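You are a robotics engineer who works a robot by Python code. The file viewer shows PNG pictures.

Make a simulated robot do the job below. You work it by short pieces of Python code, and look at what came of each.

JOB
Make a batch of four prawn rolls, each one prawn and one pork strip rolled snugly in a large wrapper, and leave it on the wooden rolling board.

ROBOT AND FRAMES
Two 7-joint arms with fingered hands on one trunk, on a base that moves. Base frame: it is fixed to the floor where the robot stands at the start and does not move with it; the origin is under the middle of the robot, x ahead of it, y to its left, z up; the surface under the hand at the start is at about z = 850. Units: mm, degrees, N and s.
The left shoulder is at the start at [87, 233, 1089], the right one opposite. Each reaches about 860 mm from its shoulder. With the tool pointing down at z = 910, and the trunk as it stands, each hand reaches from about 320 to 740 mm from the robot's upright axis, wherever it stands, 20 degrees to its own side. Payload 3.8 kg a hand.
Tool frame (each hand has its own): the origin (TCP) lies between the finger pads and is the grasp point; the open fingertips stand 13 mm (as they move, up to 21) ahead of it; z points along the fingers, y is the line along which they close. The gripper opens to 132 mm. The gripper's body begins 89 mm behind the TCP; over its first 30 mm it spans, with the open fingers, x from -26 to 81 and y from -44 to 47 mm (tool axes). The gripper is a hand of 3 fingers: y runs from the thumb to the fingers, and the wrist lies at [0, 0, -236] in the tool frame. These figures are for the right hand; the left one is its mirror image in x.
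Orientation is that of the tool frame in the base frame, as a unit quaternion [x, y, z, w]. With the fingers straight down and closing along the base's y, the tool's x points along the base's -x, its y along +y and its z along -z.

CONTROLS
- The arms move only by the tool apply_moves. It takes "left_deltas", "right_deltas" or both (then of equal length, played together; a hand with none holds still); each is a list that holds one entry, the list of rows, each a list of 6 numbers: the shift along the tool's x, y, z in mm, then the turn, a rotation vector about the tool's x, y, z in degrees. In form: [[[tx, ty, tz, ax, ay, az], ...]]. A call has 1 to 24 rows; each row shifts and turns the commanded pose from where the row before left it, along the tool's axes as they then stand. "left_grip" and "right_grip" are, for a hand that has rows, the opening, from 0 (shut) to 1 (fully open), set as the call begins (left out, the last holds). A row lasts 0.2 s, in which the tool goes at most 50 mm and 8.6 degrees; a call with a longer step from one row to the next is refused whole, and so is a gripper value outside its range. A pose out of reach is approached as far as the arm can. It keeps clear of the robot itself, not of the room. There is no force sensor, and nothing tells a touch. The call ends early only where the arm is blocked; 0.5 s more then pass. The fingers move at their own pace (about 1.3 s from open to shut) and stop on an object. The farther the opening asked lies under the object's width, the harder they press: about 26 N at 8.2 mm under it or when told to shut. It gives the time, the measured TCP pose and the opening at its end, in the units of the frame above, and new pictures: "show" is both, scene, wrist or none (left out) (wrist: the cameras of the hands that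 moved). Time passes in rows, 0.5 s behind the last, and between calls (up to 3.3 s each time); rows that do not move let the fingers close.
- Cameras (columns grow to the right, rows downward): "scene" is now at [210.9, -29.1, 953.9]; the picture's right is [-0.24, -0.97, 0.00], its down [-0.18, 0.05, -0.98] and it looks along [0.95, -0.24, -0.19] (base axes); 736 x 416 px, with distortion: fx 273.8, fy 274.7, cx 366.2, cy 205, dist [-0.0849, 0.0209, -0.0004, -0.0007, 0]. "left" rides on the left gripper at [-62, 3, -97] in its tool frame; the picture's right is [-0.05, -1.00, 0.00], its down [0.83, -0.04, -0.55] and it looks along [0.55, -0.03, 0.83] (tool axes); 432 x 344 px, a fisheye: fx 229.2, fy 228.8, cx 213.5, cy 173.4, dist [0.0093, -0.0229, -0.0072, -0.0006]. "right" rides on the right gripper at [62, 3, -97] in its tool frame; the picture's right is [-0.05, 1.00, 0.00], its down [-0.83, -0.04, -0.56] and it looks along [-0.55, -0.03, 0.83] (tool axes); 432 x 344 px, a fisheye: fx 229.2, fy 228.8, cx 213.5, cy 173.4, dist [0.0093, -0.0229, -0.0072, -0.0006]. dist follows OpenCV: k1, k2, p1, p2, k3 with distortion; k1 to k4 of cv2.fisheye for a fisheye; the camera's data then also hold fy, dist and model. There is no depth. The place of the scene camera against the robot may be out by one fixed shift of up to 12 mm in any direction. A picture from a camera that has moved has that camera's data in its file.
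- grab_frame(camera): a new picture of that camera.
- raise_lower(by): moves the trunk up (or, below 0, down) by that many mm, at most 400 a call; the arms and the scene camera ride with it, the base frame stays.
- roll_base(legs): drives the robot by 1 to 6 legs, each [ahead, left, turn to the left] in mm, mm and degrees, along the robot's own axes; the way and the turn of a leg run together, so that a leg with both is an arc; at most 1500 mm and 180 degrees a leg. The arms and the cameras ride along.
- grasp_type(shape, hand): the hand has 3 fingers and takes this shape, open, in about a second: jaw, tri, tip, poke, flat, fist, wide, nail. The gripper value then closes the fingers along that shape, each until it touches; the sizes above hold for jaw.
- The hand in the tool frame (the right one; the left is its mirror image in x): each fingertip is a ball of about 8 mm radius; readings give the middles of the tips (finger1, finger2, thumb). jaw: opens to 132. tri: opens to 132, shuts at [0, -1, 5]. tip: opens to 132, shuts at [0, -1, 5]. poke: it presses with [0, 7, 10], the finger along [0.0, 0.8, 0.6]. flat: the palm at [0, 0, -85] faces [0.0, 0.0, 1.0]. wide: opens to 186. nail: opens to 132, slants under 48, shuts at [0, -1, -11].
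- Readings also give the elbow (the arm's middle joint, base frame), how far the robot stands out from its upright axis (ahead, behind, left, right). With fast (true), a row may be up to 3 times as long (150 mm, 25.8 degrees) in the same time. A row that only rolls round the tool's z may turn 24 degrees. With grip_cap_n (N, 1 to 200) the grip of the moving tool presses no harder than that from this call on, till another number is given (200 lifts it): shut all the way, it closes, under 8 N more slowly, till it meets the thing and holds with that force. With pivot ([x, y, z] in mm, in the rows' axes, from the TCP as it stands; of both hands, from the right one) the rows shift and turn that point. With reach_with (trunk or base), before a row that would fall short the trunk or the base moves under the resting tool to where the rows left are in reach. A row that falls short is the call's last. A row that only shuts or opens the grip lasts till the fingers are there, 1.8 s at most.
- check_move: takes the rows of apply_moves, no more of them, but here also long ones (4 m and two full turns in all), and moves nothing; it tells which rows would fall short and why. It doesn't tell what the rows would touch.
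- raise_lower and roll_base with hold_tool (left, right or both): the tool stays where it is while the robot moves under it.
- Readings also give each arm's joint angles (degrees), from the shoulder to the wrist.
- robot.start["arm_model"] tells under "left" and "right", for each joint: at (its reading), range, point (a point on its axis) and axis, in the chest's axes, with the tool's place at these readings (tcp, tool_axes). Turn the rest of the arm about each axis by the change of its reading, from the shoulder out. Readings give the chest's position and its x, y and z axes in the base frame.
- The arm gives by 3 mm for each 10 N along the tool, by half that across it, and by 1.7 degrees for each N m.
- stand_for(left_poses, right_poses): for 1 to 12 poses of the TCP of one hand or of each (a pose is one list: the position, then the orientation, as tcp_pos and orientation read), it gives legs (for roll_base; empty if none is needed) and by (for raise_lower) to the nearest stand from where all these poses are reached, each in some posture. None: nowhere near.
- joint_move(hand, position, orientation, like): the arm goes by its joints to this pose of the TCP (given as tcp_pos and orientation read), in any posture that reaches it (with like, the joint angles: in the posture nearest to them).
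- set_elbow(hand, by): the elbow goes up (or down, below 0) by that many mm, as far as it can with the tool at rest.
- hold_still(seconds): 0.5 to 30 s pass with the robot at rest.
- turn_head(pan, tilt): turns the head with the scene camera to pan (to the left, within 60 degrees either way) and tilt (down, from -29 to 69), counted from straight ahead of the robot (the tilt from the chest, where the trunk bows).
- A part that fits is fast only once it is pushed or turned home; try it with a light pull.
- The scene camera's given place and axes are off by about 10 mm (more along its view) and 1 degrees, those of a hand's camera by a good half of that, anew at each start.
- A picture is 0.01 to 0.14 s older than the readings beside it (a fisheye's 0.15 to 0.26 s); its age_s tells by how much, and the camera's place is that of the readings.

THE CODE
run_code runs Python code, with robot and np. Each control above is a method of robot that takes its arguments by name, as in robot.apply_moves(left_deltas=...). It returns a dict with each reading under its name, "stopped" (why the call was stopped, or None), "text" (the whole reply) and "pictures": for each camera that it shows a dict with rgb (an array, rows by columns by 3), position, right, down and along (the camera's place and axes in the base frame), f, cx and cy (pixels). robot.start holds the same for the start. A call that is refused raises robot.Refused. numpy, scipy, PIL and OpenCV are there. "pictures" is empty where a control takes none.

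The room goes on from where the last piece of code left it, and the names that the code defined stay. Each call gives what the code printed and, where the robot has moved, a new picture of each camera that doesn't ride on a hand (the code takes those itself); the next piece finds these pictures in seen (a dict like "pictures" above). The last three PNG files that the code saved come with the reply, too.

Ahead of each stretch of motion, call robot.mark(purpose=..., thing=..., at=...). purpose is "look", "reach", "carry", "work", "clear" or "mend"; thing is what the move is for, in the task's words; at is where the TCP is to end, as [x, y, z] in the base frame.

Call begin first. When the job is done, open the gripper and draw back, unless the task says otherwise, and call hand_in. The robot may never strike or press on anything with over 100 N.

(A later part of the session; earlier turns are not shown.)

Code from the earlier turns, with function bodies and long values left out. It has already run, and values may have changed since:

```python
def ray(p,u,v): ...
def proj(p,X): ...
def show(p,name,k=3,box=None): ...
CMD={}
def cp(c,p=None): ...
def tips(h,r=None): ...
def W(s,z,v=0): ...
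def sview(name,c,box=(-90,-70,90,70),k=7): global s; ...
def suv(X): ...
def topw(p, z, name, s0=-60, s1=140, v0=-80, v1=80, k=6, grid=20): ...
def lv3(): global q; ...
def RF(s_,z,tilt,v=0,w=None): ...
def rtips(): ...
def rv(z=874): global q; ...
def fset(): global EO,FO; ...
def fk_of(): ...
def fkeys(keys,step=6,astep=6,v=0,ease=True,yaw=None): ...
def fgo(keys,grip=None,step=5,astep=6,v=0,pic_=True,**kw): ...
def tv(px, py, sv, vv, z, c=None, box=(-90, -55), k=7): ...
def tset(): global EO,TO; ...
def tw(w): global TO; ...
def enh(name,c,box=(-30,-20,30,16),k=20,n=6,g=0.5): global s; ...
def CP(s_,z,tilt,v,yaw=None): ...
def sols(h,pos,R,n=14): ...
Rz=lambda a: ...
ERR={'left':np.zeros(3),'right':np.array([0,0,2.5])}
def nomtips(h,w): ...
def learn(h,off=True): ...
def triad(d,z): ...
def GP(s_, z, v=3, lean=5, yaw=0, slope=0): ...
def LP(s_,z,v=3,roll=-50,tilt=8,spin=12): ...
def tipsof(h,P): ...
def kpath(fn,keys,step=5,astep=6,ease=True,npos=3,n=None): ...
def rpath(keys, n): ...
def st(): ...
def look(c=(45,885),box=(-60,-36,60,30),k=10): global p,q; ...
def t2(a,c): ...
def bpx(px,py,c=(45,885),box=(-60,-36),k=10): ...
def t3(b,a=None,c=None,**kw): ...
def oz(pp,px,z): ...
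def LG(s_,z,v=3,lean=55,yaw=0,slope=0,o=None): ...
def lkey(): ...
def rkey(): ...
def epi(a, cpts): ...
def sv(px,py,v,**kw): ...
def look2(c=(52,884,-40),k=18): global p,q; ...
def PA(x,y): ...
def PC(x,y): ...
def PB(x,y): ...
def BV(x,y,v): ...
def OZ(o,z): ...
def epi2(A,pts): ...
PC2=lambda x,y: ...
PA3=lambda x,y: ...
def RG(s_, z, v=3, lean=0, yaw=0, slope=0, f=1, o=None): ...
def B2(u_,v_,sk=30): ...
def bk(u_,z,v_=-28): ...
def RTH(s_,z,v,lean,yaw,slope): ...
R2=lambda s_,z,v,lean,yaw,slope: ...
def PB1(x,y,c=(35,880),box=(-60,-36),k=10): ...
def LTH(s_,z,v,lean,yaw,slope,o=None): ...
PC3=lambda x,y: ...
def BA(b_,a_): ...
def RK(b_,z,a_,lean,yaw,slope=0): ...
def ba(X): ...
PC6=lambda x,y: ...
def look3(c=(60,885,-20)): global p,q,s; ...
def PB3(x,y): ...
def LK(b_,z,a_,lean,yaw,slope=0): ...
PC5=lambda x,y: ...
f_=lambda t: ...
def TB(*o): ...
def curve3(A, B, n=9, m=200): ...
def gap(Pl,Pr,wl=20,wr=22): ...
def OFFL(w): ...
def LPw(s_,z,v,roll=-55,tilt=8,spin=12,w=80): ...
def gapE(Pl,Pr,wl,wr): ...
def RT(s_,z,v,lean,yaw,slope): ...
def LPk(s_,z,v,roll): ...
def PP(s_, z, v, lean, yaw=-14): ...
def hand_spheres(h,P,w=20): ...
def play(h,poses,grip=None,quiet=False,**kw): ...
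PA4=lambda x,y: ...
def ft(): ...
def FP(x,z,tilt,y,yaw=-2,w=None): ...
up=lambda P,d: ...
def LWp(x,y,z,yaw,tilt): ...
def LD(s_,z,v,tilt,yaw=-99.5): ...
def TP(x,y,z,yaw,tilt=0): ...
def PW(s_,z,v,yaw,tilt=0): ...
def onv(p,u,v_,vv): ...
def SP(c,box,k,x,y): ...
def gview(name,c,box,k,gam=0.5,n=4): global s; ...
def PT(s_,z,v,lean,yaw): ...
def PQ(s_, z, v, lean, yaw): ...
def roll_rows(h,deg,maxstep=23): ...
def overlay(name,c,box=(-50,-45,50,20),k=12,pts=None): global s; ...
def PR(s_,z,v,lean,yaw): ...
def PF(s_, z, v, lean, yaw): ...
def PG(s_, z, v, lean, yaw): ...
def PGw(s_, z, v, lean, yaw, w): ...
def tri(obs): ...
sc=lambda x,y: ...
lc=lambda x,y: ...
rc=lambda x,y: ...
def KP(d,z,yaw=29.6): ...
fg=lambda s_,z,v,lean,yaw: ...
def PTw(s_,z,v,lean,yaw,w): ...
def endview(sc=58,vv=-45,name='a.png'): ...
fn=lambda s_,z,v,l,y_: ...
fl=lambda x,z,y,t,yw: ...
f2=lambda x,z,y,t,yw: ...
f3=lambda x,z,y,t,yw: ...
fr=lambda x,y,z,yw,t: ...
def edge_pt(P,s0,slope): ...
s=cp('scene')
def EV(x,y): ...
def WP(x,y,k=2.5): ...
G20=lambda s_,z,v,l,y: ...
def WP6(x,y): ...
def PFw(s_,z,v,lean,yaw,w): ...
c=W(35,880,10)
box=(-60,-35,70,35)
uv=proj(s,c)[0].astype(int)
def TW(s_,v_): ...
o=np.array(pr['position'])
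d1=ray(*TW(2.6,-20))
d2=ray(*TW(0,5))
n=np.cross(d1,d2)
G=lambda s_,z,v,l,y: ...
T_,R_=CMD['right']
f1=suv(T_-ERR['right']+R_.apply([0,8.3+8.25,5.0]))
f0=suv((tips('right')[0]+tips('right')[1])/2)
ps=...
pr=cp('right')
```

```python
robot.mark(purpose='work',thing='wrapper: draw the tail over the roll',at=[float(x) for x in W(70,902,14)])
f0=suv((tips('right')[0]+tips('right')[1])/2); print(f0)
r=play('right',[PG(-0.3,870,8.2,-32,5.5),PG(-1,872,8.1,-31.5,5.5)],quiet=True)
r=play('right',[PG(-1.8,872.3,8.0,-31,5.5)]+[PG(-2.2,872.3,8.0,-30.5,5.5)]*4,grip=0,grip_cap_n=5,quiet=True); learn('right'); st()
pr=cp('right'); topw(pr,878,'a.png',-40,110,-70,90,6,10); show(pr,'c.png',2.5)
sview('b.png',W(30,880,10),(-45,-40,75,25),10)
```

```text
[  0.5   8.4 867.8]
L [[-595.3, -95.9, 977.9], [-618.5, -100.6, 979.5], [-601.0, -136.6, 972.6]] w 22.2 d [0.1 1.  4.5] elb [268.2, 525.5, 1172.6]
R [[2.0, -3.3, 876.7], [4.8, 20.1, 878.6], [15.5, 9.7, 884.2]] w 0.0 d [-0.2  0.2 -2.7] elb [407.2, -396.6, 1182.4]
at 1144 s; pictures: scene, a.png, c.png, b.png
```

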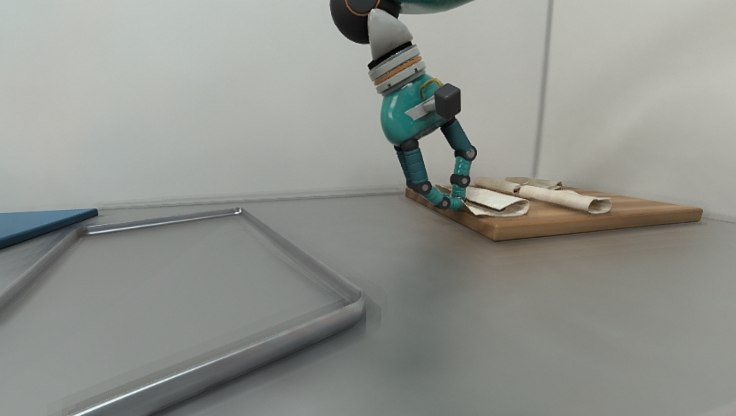

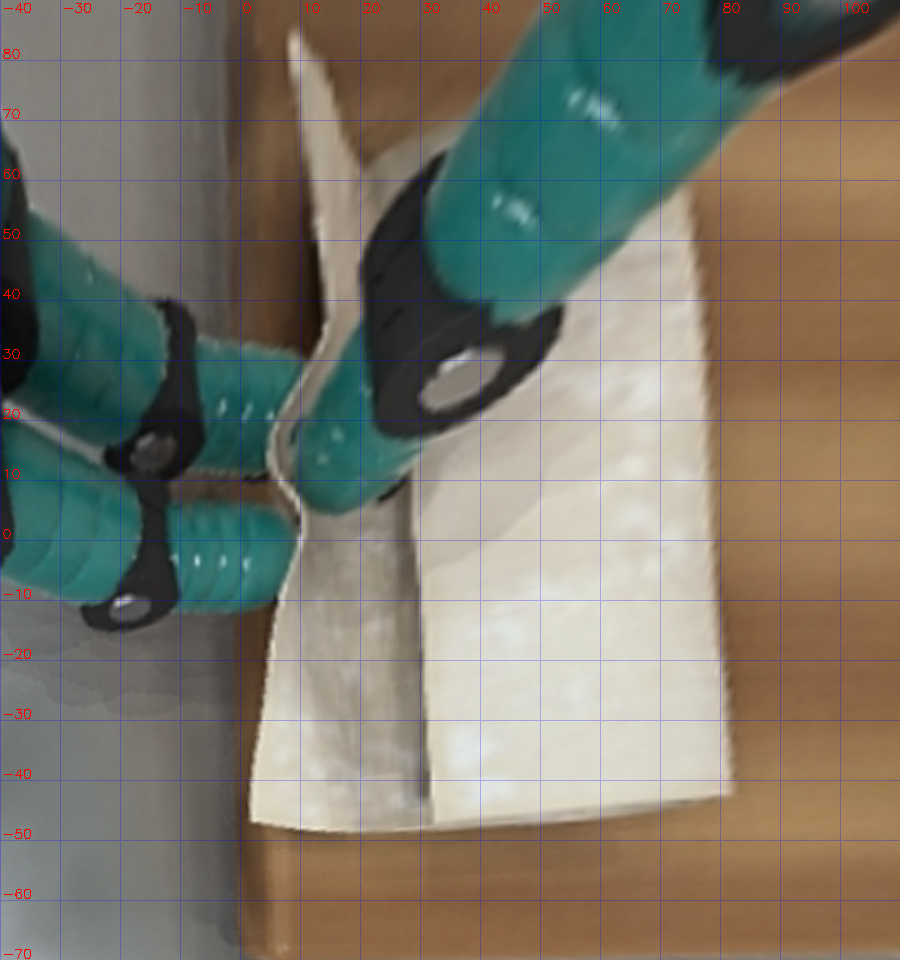

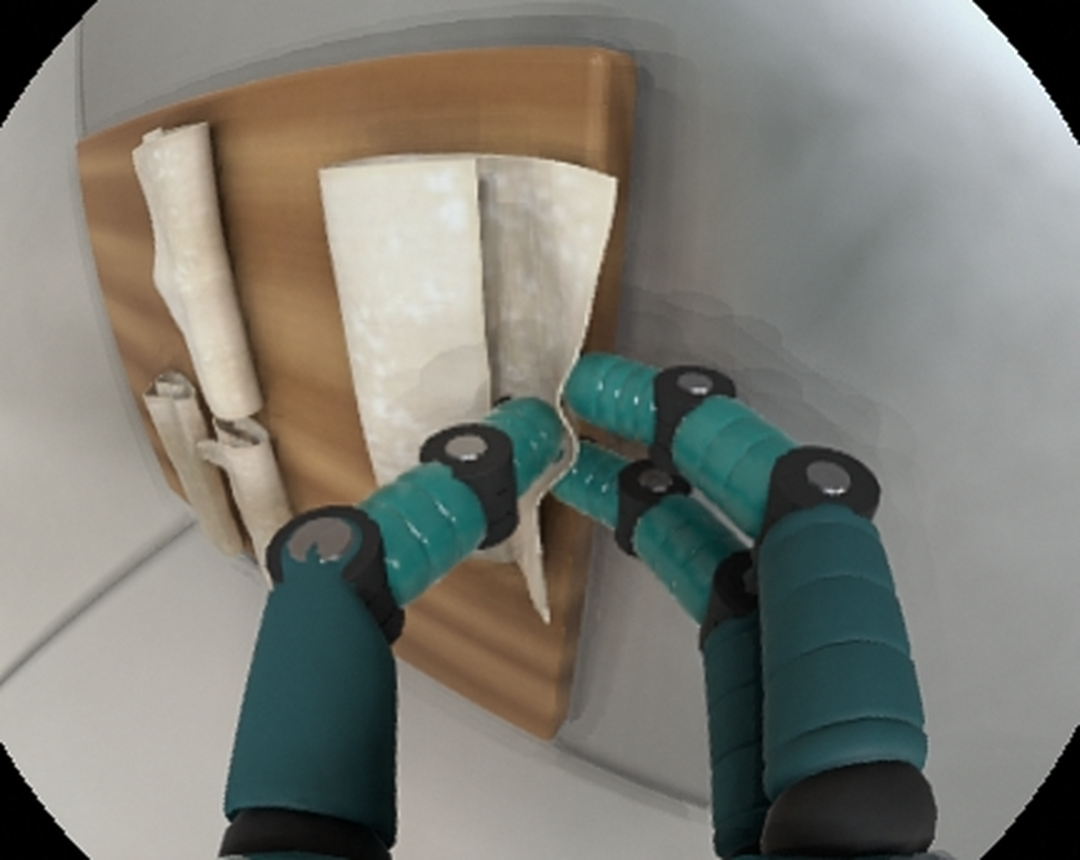

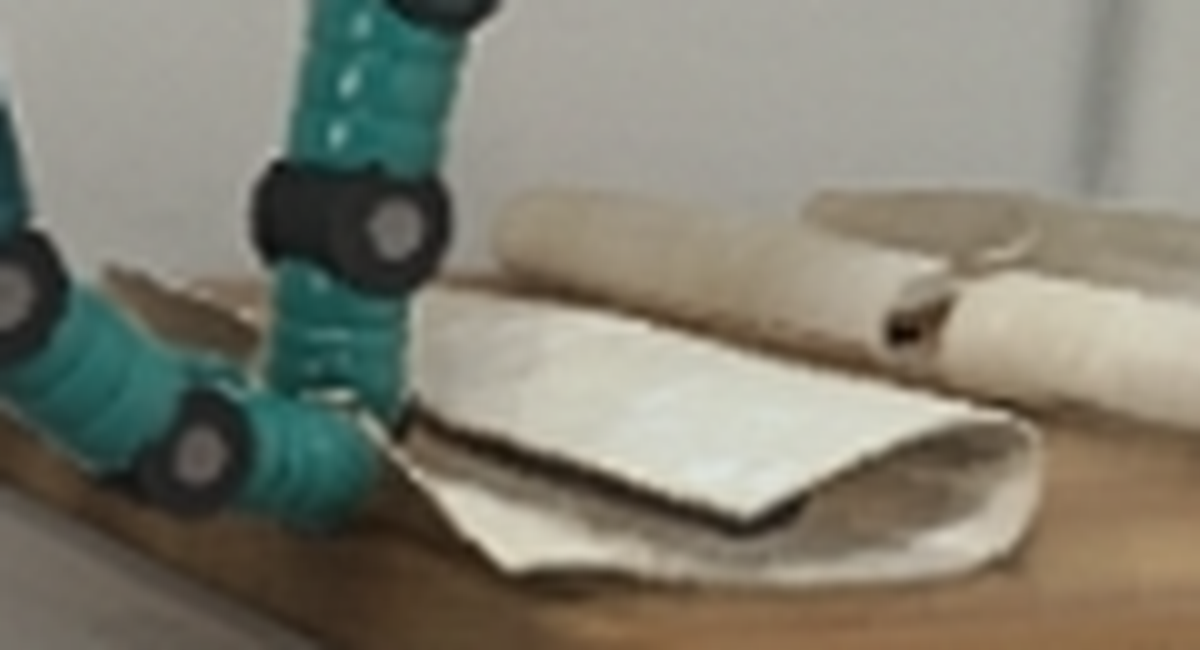

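```python
t0=suv(tips('right')[2]); print(t0)
vs=lambda s_: t0[1]+(s_-t0[0])*np.tan(np.radians(5.5))
K=[(t0[0],t0[2],-30.5),(17.5,887,-23),(21.5,890,-14),(27,889.2,-9),(31.5,888.5,-8),(35.5,891.3,-7),(41,894.5,-4),(47.5,895.5,2)]
ps=kpath(PT,[(a,b,vs(a),l,5.5) for a,b,l in K],step=3,astep=4)
r=play('right',ps+[ps[-1]]*2,quiet=True); learn('right'); st()
pr=cp('right'); topw(pr,880,'a.png',-10,120,-70,90,6,10); show(pr,'c.png',2.5)
endview(52,-46,'b.png')
```

```text
[ 15.5   9.7 884.2]
L [[-595.3, -95.8, 978.0], [-618.5, -100.5, 979.6], [-601.0, -136.5, 972.7]] w 22.2 d [0.  1.  4.4] elb [270.2, 528.3, 1171.7]
R [[35.5, -0.8, 897.5], [35.2, 23.4, 897.2], [46.6, 13.1, 898.4]] w 0.0 d [-0.6  0.2 -3.9] elb [316.4, -495.2, 1173.4]
at 1147 s; pictures: scene, a.png, c.png, b.png
```

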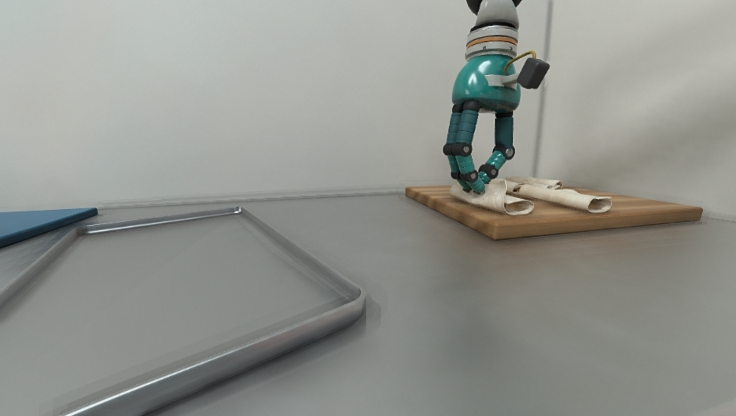

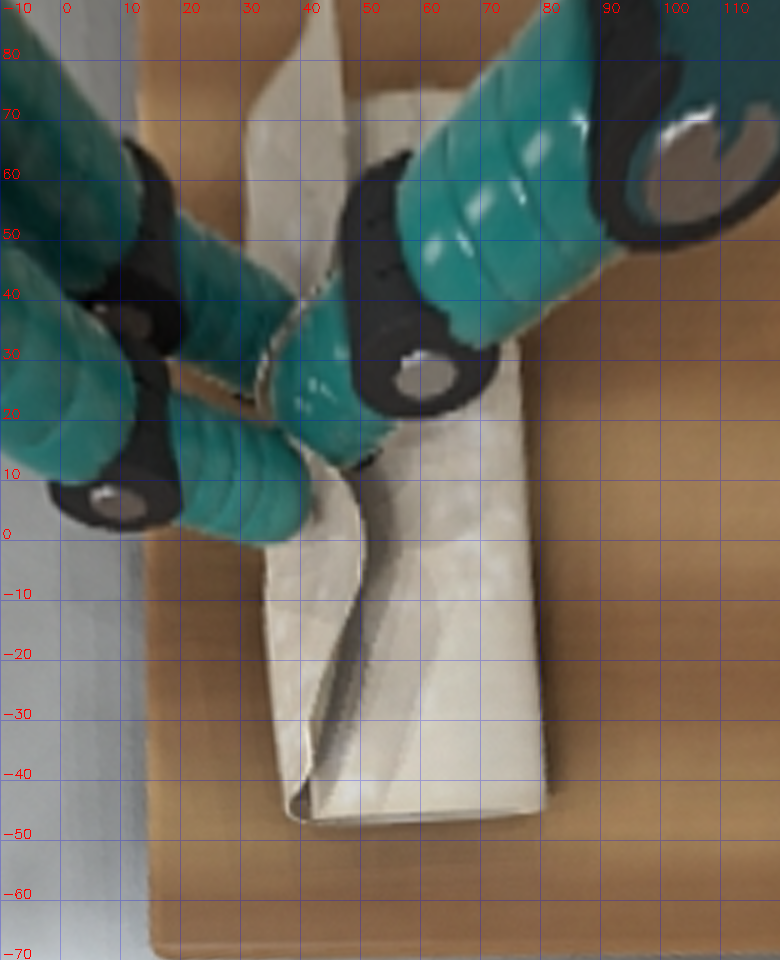

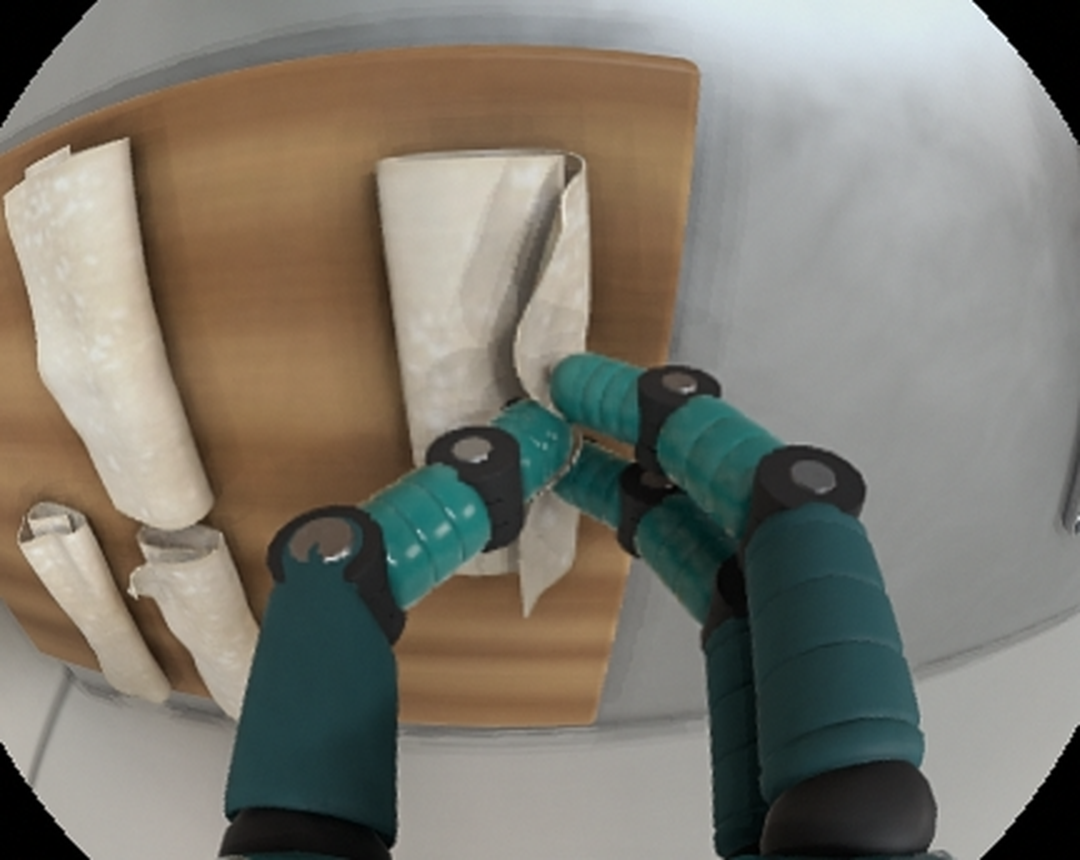

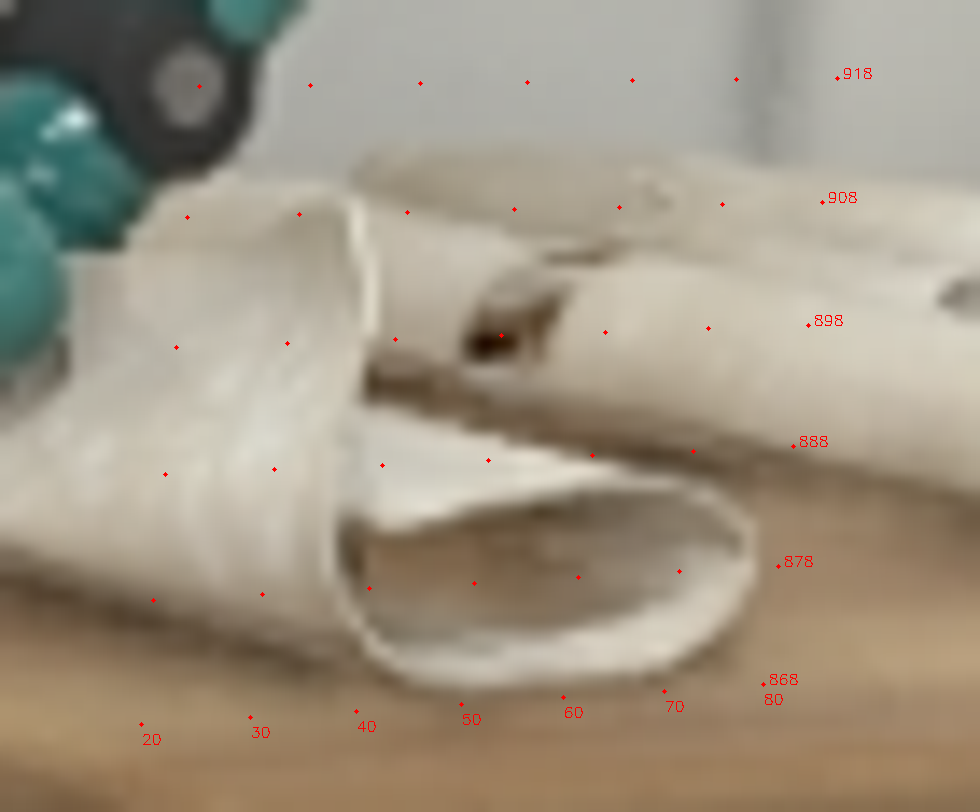

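```python
t0=suv(tips('right')[2]); print(t0)
vs=lambda s_: t0[1]+(s_-t0[0])*np.tan(np.radians(4.5))
K=[(t0[0],t0[2],2),(52,898,8),(56.5,899.8,12),(62,901.3,17),(68,901,20)]
ps=kpath(PT,[(a,b,vs(a),l,5) for a,b,l in K],step=3,astep=4)
r=play('right',ps+[ps[-1]]*2,quiet=True); learn('right'); st()
pr=cp('right'); topw(pr,880,'a.png',-10,120,-70,90,6,10); show(pr,'c.png',2.5)
endview(62,-45,'b.png')
```

```text
[ 46.6  13.1 898.4]
L [[-595.2, -96.0, 978.0], [-618.5, -100.7, 979.6], [-601.0, -136.7, 972.7]] w 22.2 d [0.2 1.  4.4] elb [270.2, 528.3, 1171.7]
R [[57.1, 2.0, 901.6], [56.9, 26.2, 900.7], [68.0, 15.8, 898.7]] w 0.0 d [-1.5  0.4 -1.5] elb [274.5, -525.5, 1158.5]
at 1149 s; pictures: scene, a.png, c.png, b.png
```

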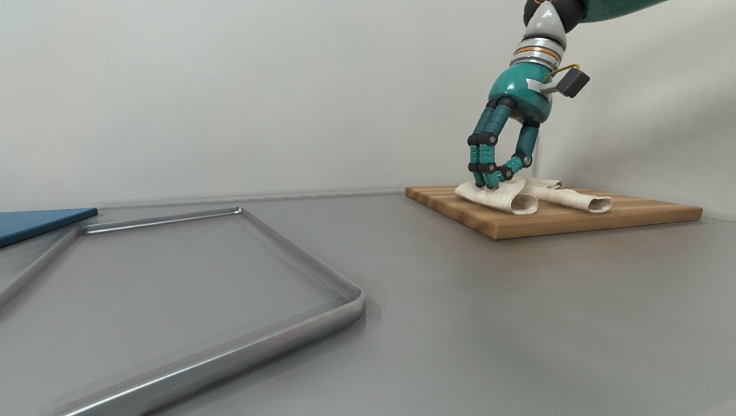

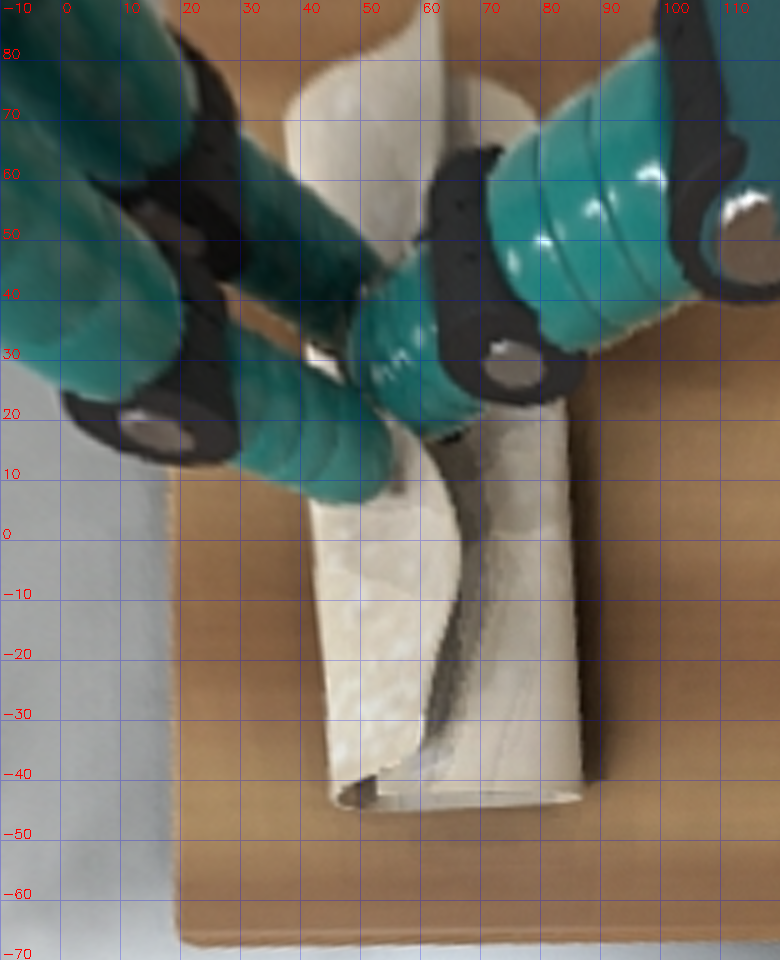

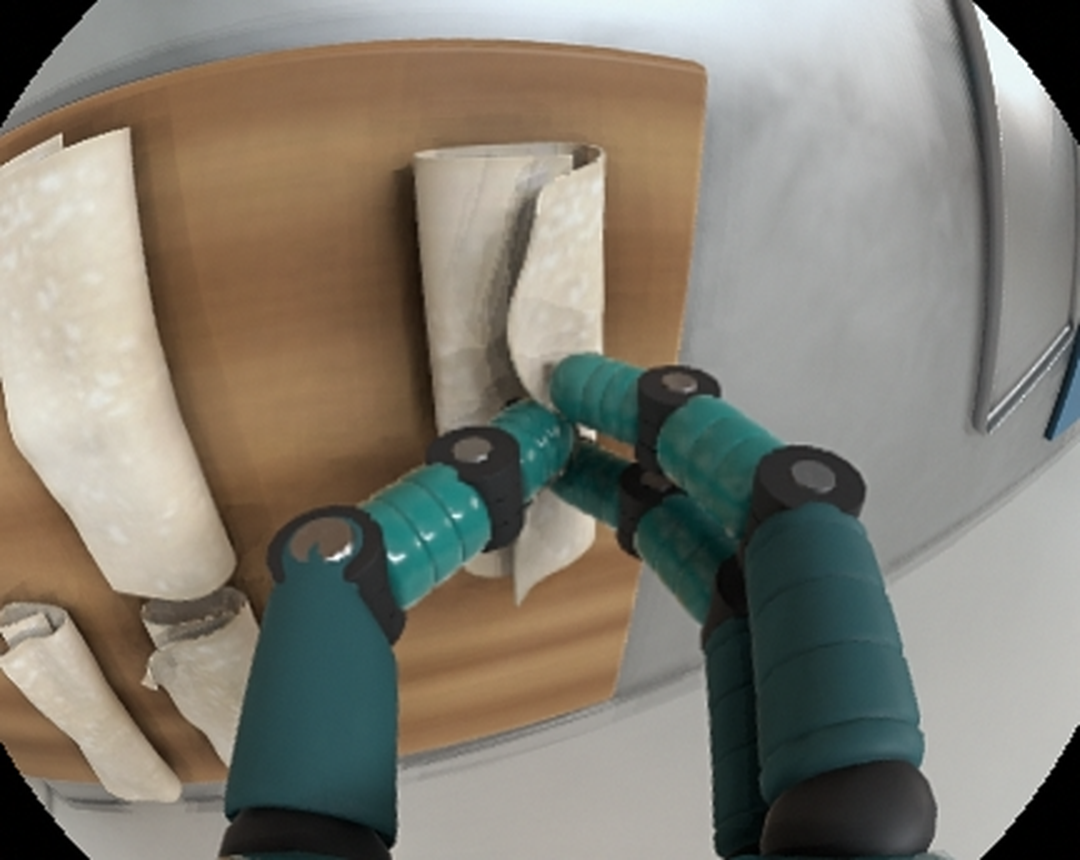

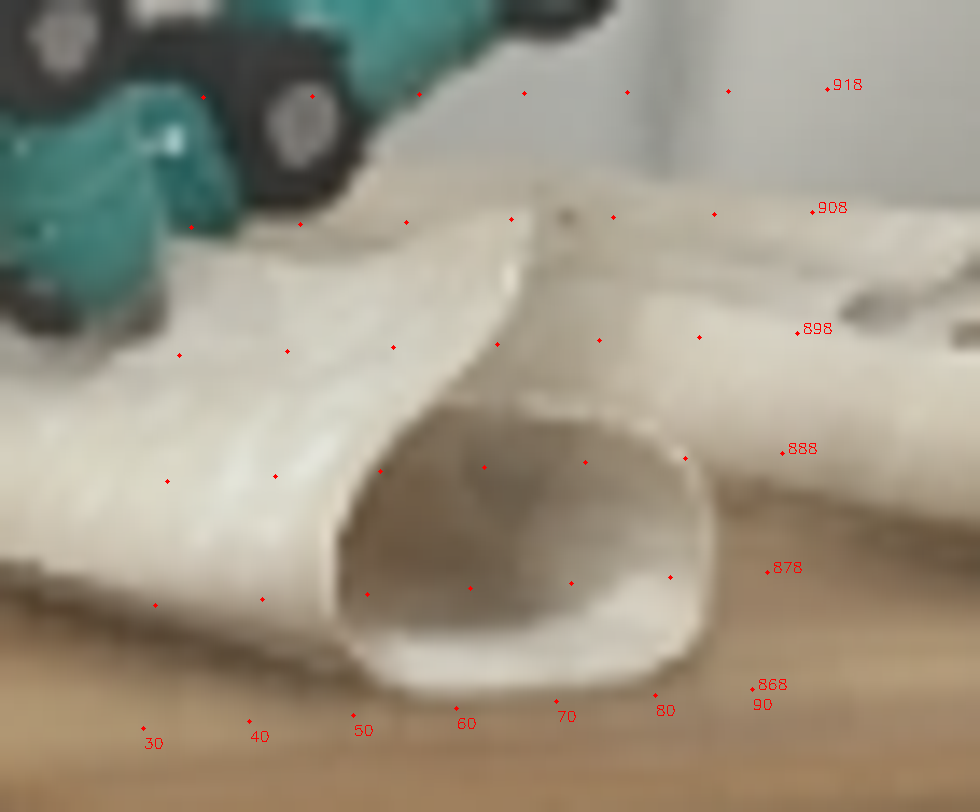

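```python
t0=suv(tips('right')[2]); print(t0)
vs=lambda s_: t0[1]+(s_-t0[0])*np.tan(np.radians(2.5))
K=[(t0[0],t0[2],20),(74,898.3,20),(79,897.3,20),(82,896.6,19)]
ps=kpath(PT,[(a,b,vs(a),l,4.5) for a,b,l in K],step=3,astep=4)
r=play('right',ps+[ps[-1]]*2,quiet=True); learn('right'); st()
pr=cp('right'); topw(pr,880,'a.png',-10,120,-70,90,6,10); show(pr,'c.png',2.5)
endview(70,-45,'b.png')
```

```text
[ 68.   15.8 898.7]
L [[-595.2, -96.0, 978.0], [-618.5, -100.7, 979.6], [-601.0, -136.7, 972.7]] w 22.2 d [0.2 1.  4.4] elb [270.2, 528.3, 1171.7]
R [[70.3, 0.7, 899.2], [70.3, 24.9, 898.3], [81.4, 14.4, 896.4]] w 0.0 d [ 0.3 -0.5 -1.4] elb [270.9, -527.4, 1157.3]
at 1151 s; pictures: scene, a.png, c.png, b.png
```

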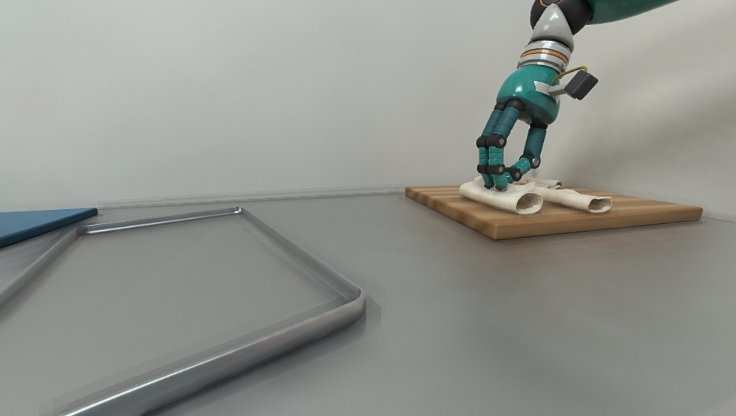

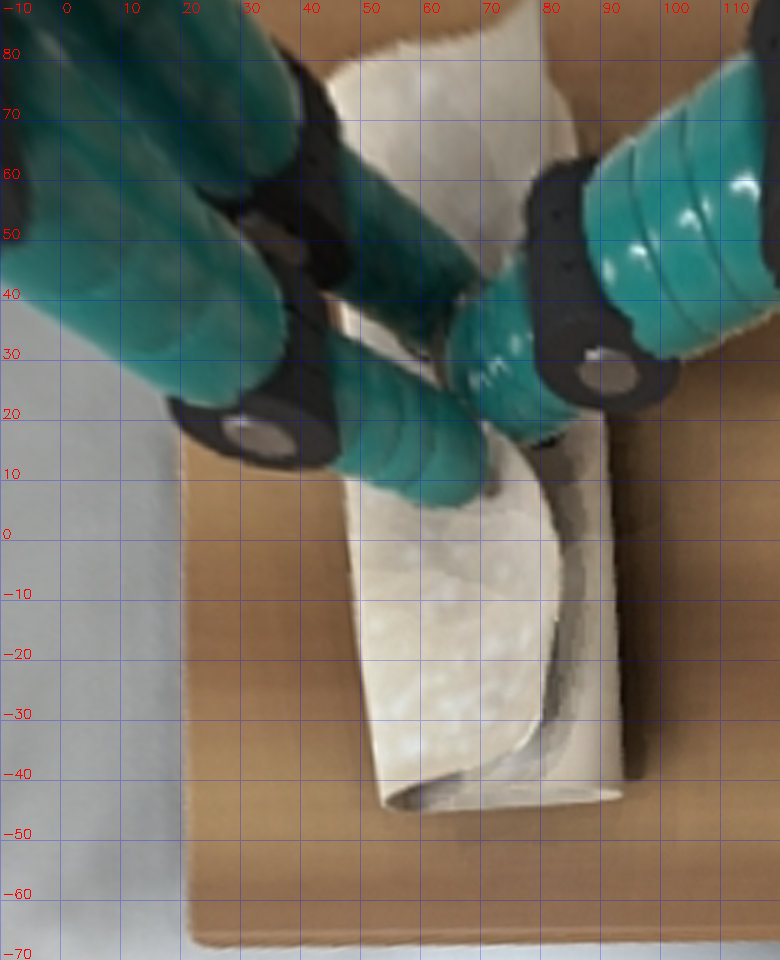

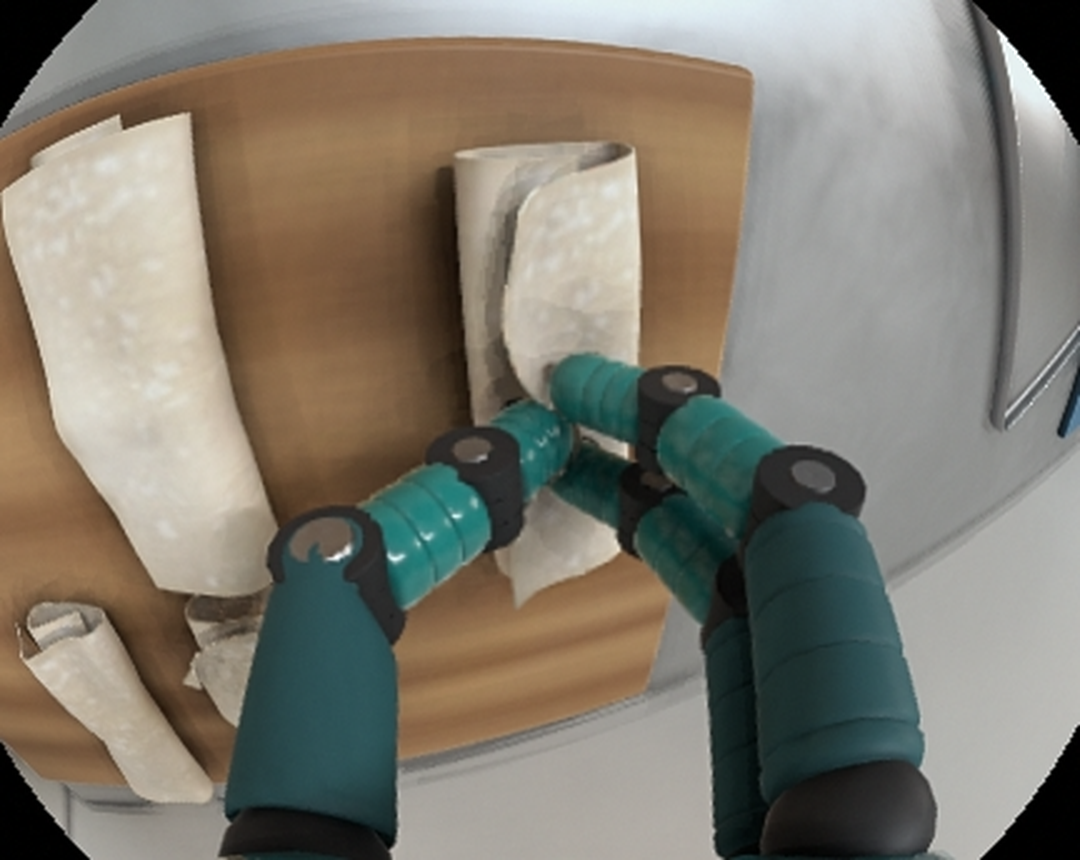

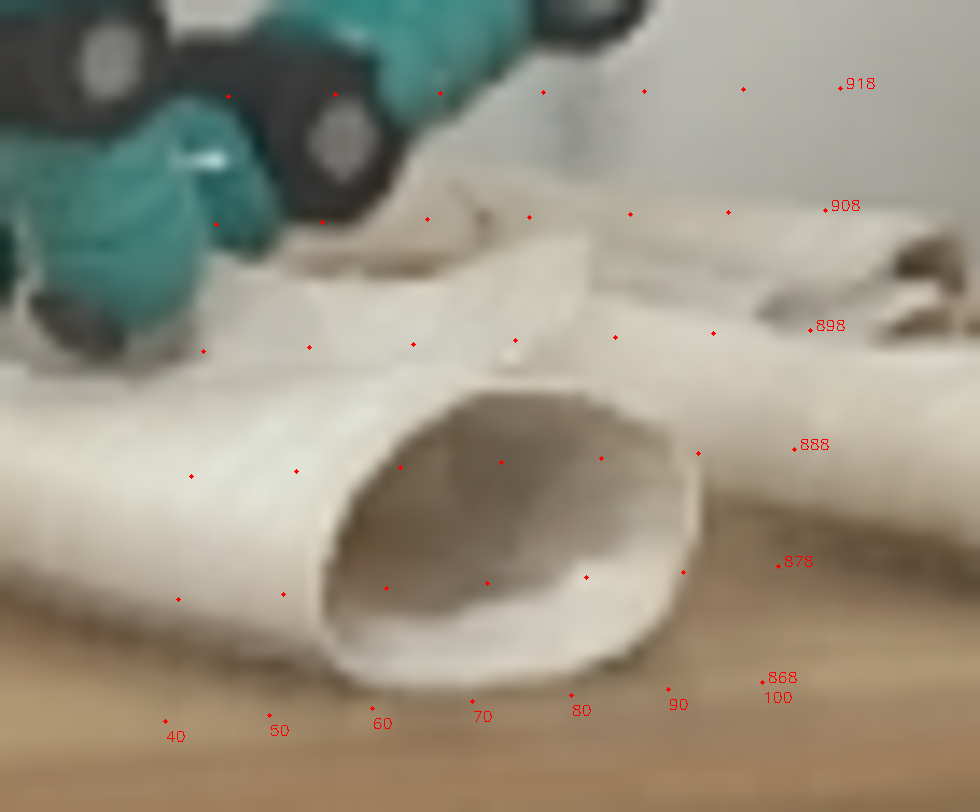

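```python
f0=suv((tips('right')[0]+tips('right')[1])/2); print(f0)
ps=kpath(PG,[(f0[0],f0[2],f0[1],19,4.5),(f0[0]-0.5,899.3,f0[1],11,4.5),(f0[0]-1,899.3,f0[1],4,4.5)],step=2.5,astep=4)
r=play('right',ps,quiet=True); st(); learn('right')
ps=[PGw(f0[0]-1+d,z,f0[1]+0.08*d,4,4.5,3.5) for d,z in [(0.5,899.1),(2.5,898.7),(5,898.3),(7,898),(7,898)]]
r=play('right',ps,grip=4.5/132,quiet=True); learn('right'); st()
pr=cp('right'); topw(pr,885,'a.png',-10,120,-70,90,6,10); show(pr,'c.png',2.5)
endview(70,-45,'b.png')
```

```text
[ 70.3  12.8 898.7]
L [[-595.0, -96.0, 977.8], [-618.3, -100.7, 979.4], [-600.8, -136.6, 972.5]] w 22.2 d [0.2 1.2 4.6] elb [271.2, 525.5, 1176.9]
R [[70.6, 1.2, 900.4], [70.7, 25.4, 900.0], [80.6, 14.5, 901.4]] w 0.0 d [ 0.   0.9 -2.3] elb [294.5, -512.2, 1171.5]
L [[-595.3, -95.9, 978.0], [-618.5, -100.6, 979.6], [-601.0, -136.6, 972.7]] w 22.2 d [0.1 1.  4.4] elb [267.1, 523.6, 1178.7]
R [[78.3, 1.4, 896.1], [75.6, 25.4, 896.6], [97.5, 16.0, 896.2]] w 4.9 d [-0.   1.5 -1. ] elb [289.8, -517.2, 1167.6]
at 1154 s; pictures: scene, a.png, c.png, b.png
```

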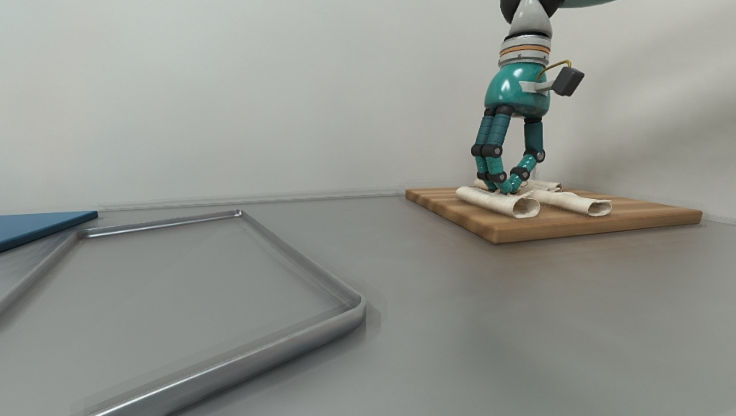

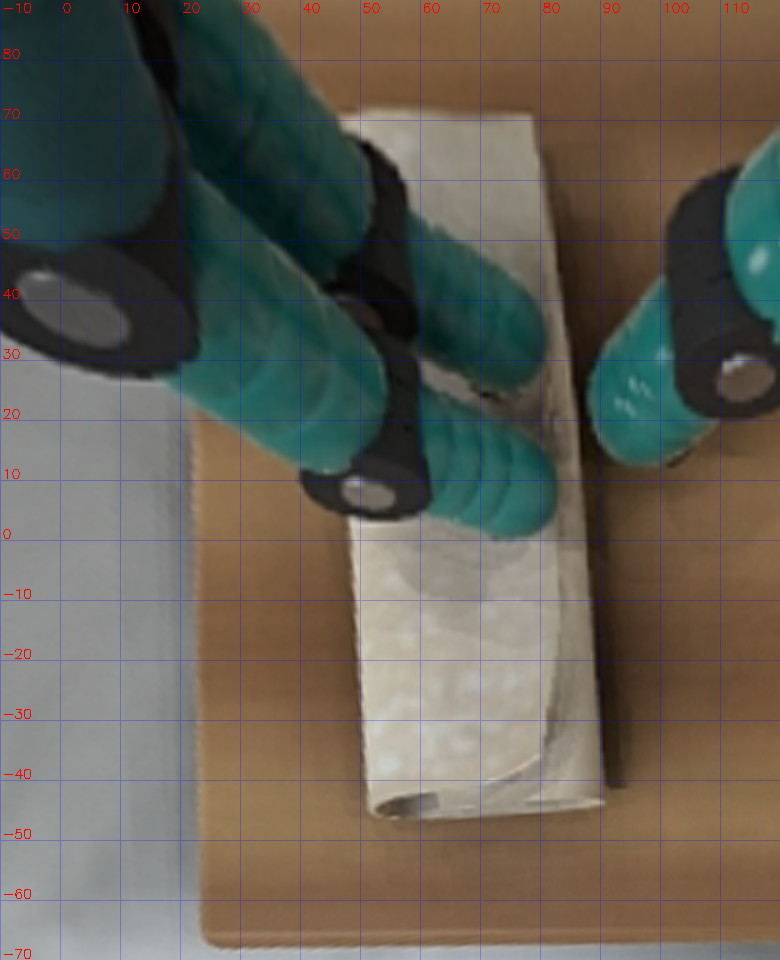

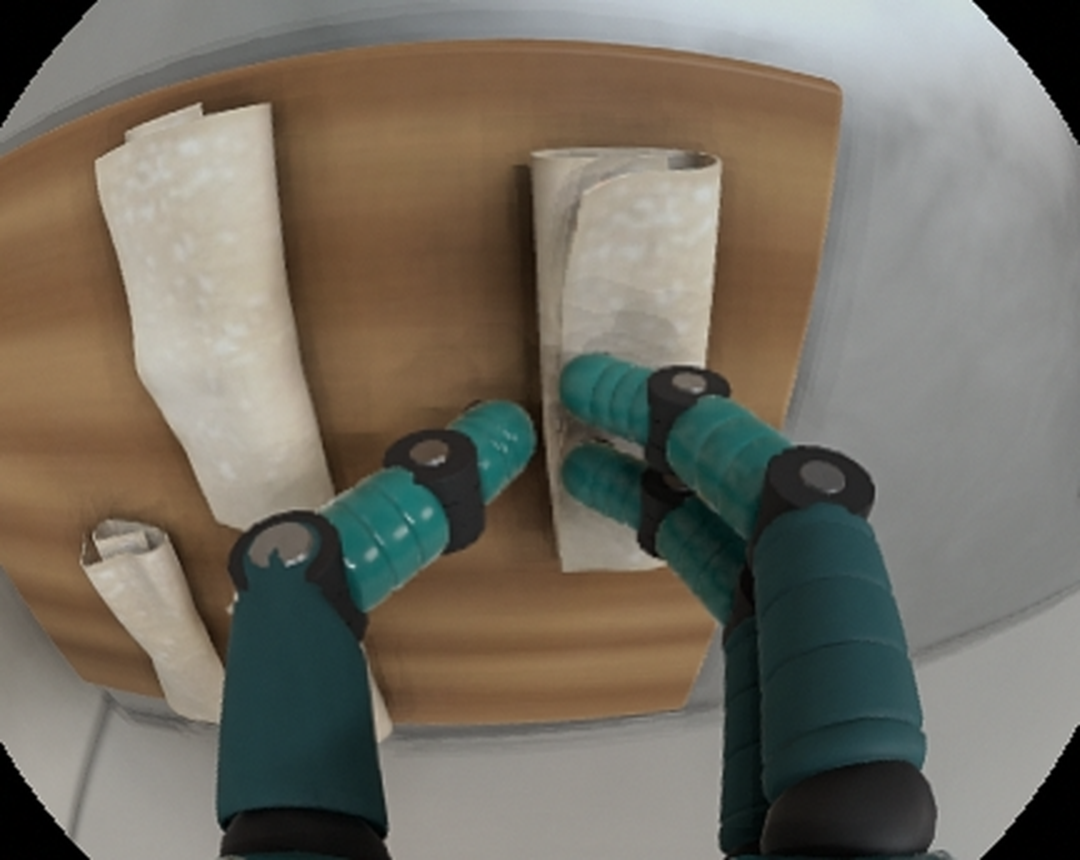

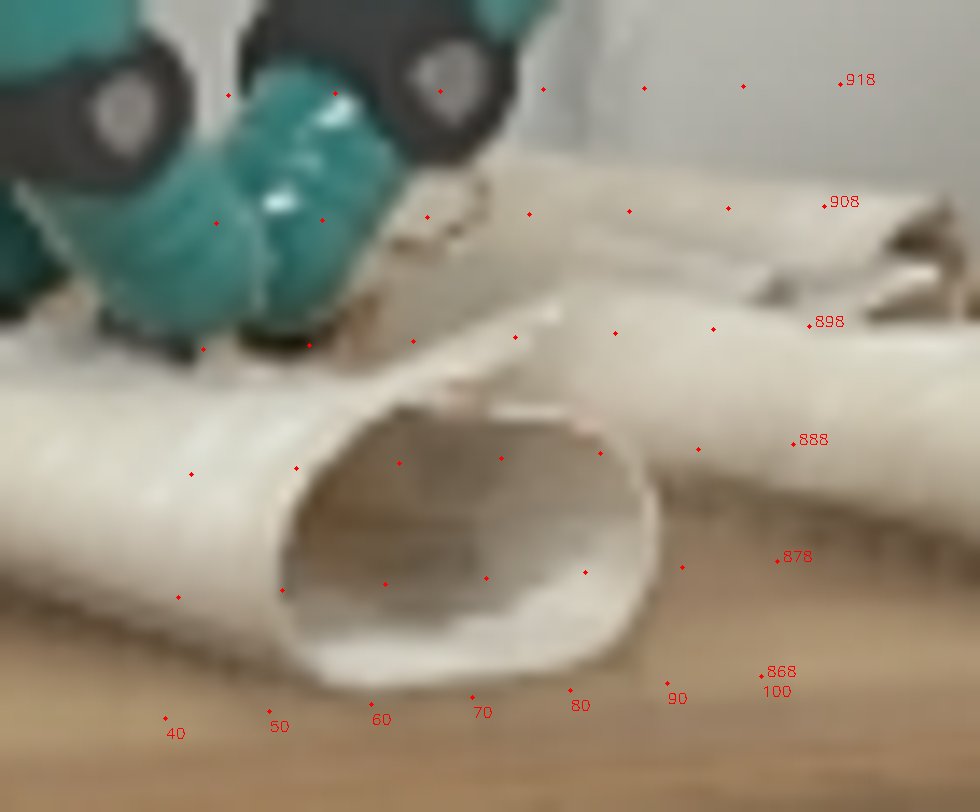

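```python
f0=suv((tips('right')[0]+tips('right')[1])/2); print(f0)
ps=kpath(PG,[(f0[0],f0[2],f0[1],4,4.5),(74.5,898.6,13.2,4,4.5),(68,899.5,12.7,4,4.5)],step=2.5,astep=4)
r=play('right',ps+[ps[-1]]*2,quiet=True); learn('right'); st()
pr=cp('right'); topw(pr,885,'a.png',-10,120,-70,90,6,10); sview('c.png',W(65,885,10),(-45,-35,55,30),12)
endview(70,-45,'b.png')
```

```text
[ 76.9  13.4 896.4]
L [[-595.2, -95.9, 977.9], [-618.4, -100.6, 979.5], [-600.9, -136.5, 972.6]] w 22.2 d [0.1 1.1 4.5] elb [267.1, 523.6, 1178.7]
R [[69.6, 0.8, 901.6], [66.9, 24.7, 902.1], [88.8, 15.4, 901.7]] w 4.9 d [ 0.   1.8 -3.3] elb [289.8, -513.6, 1169.1]
at 1155 s; pictures: scene, a.png, c.png, b.png
```

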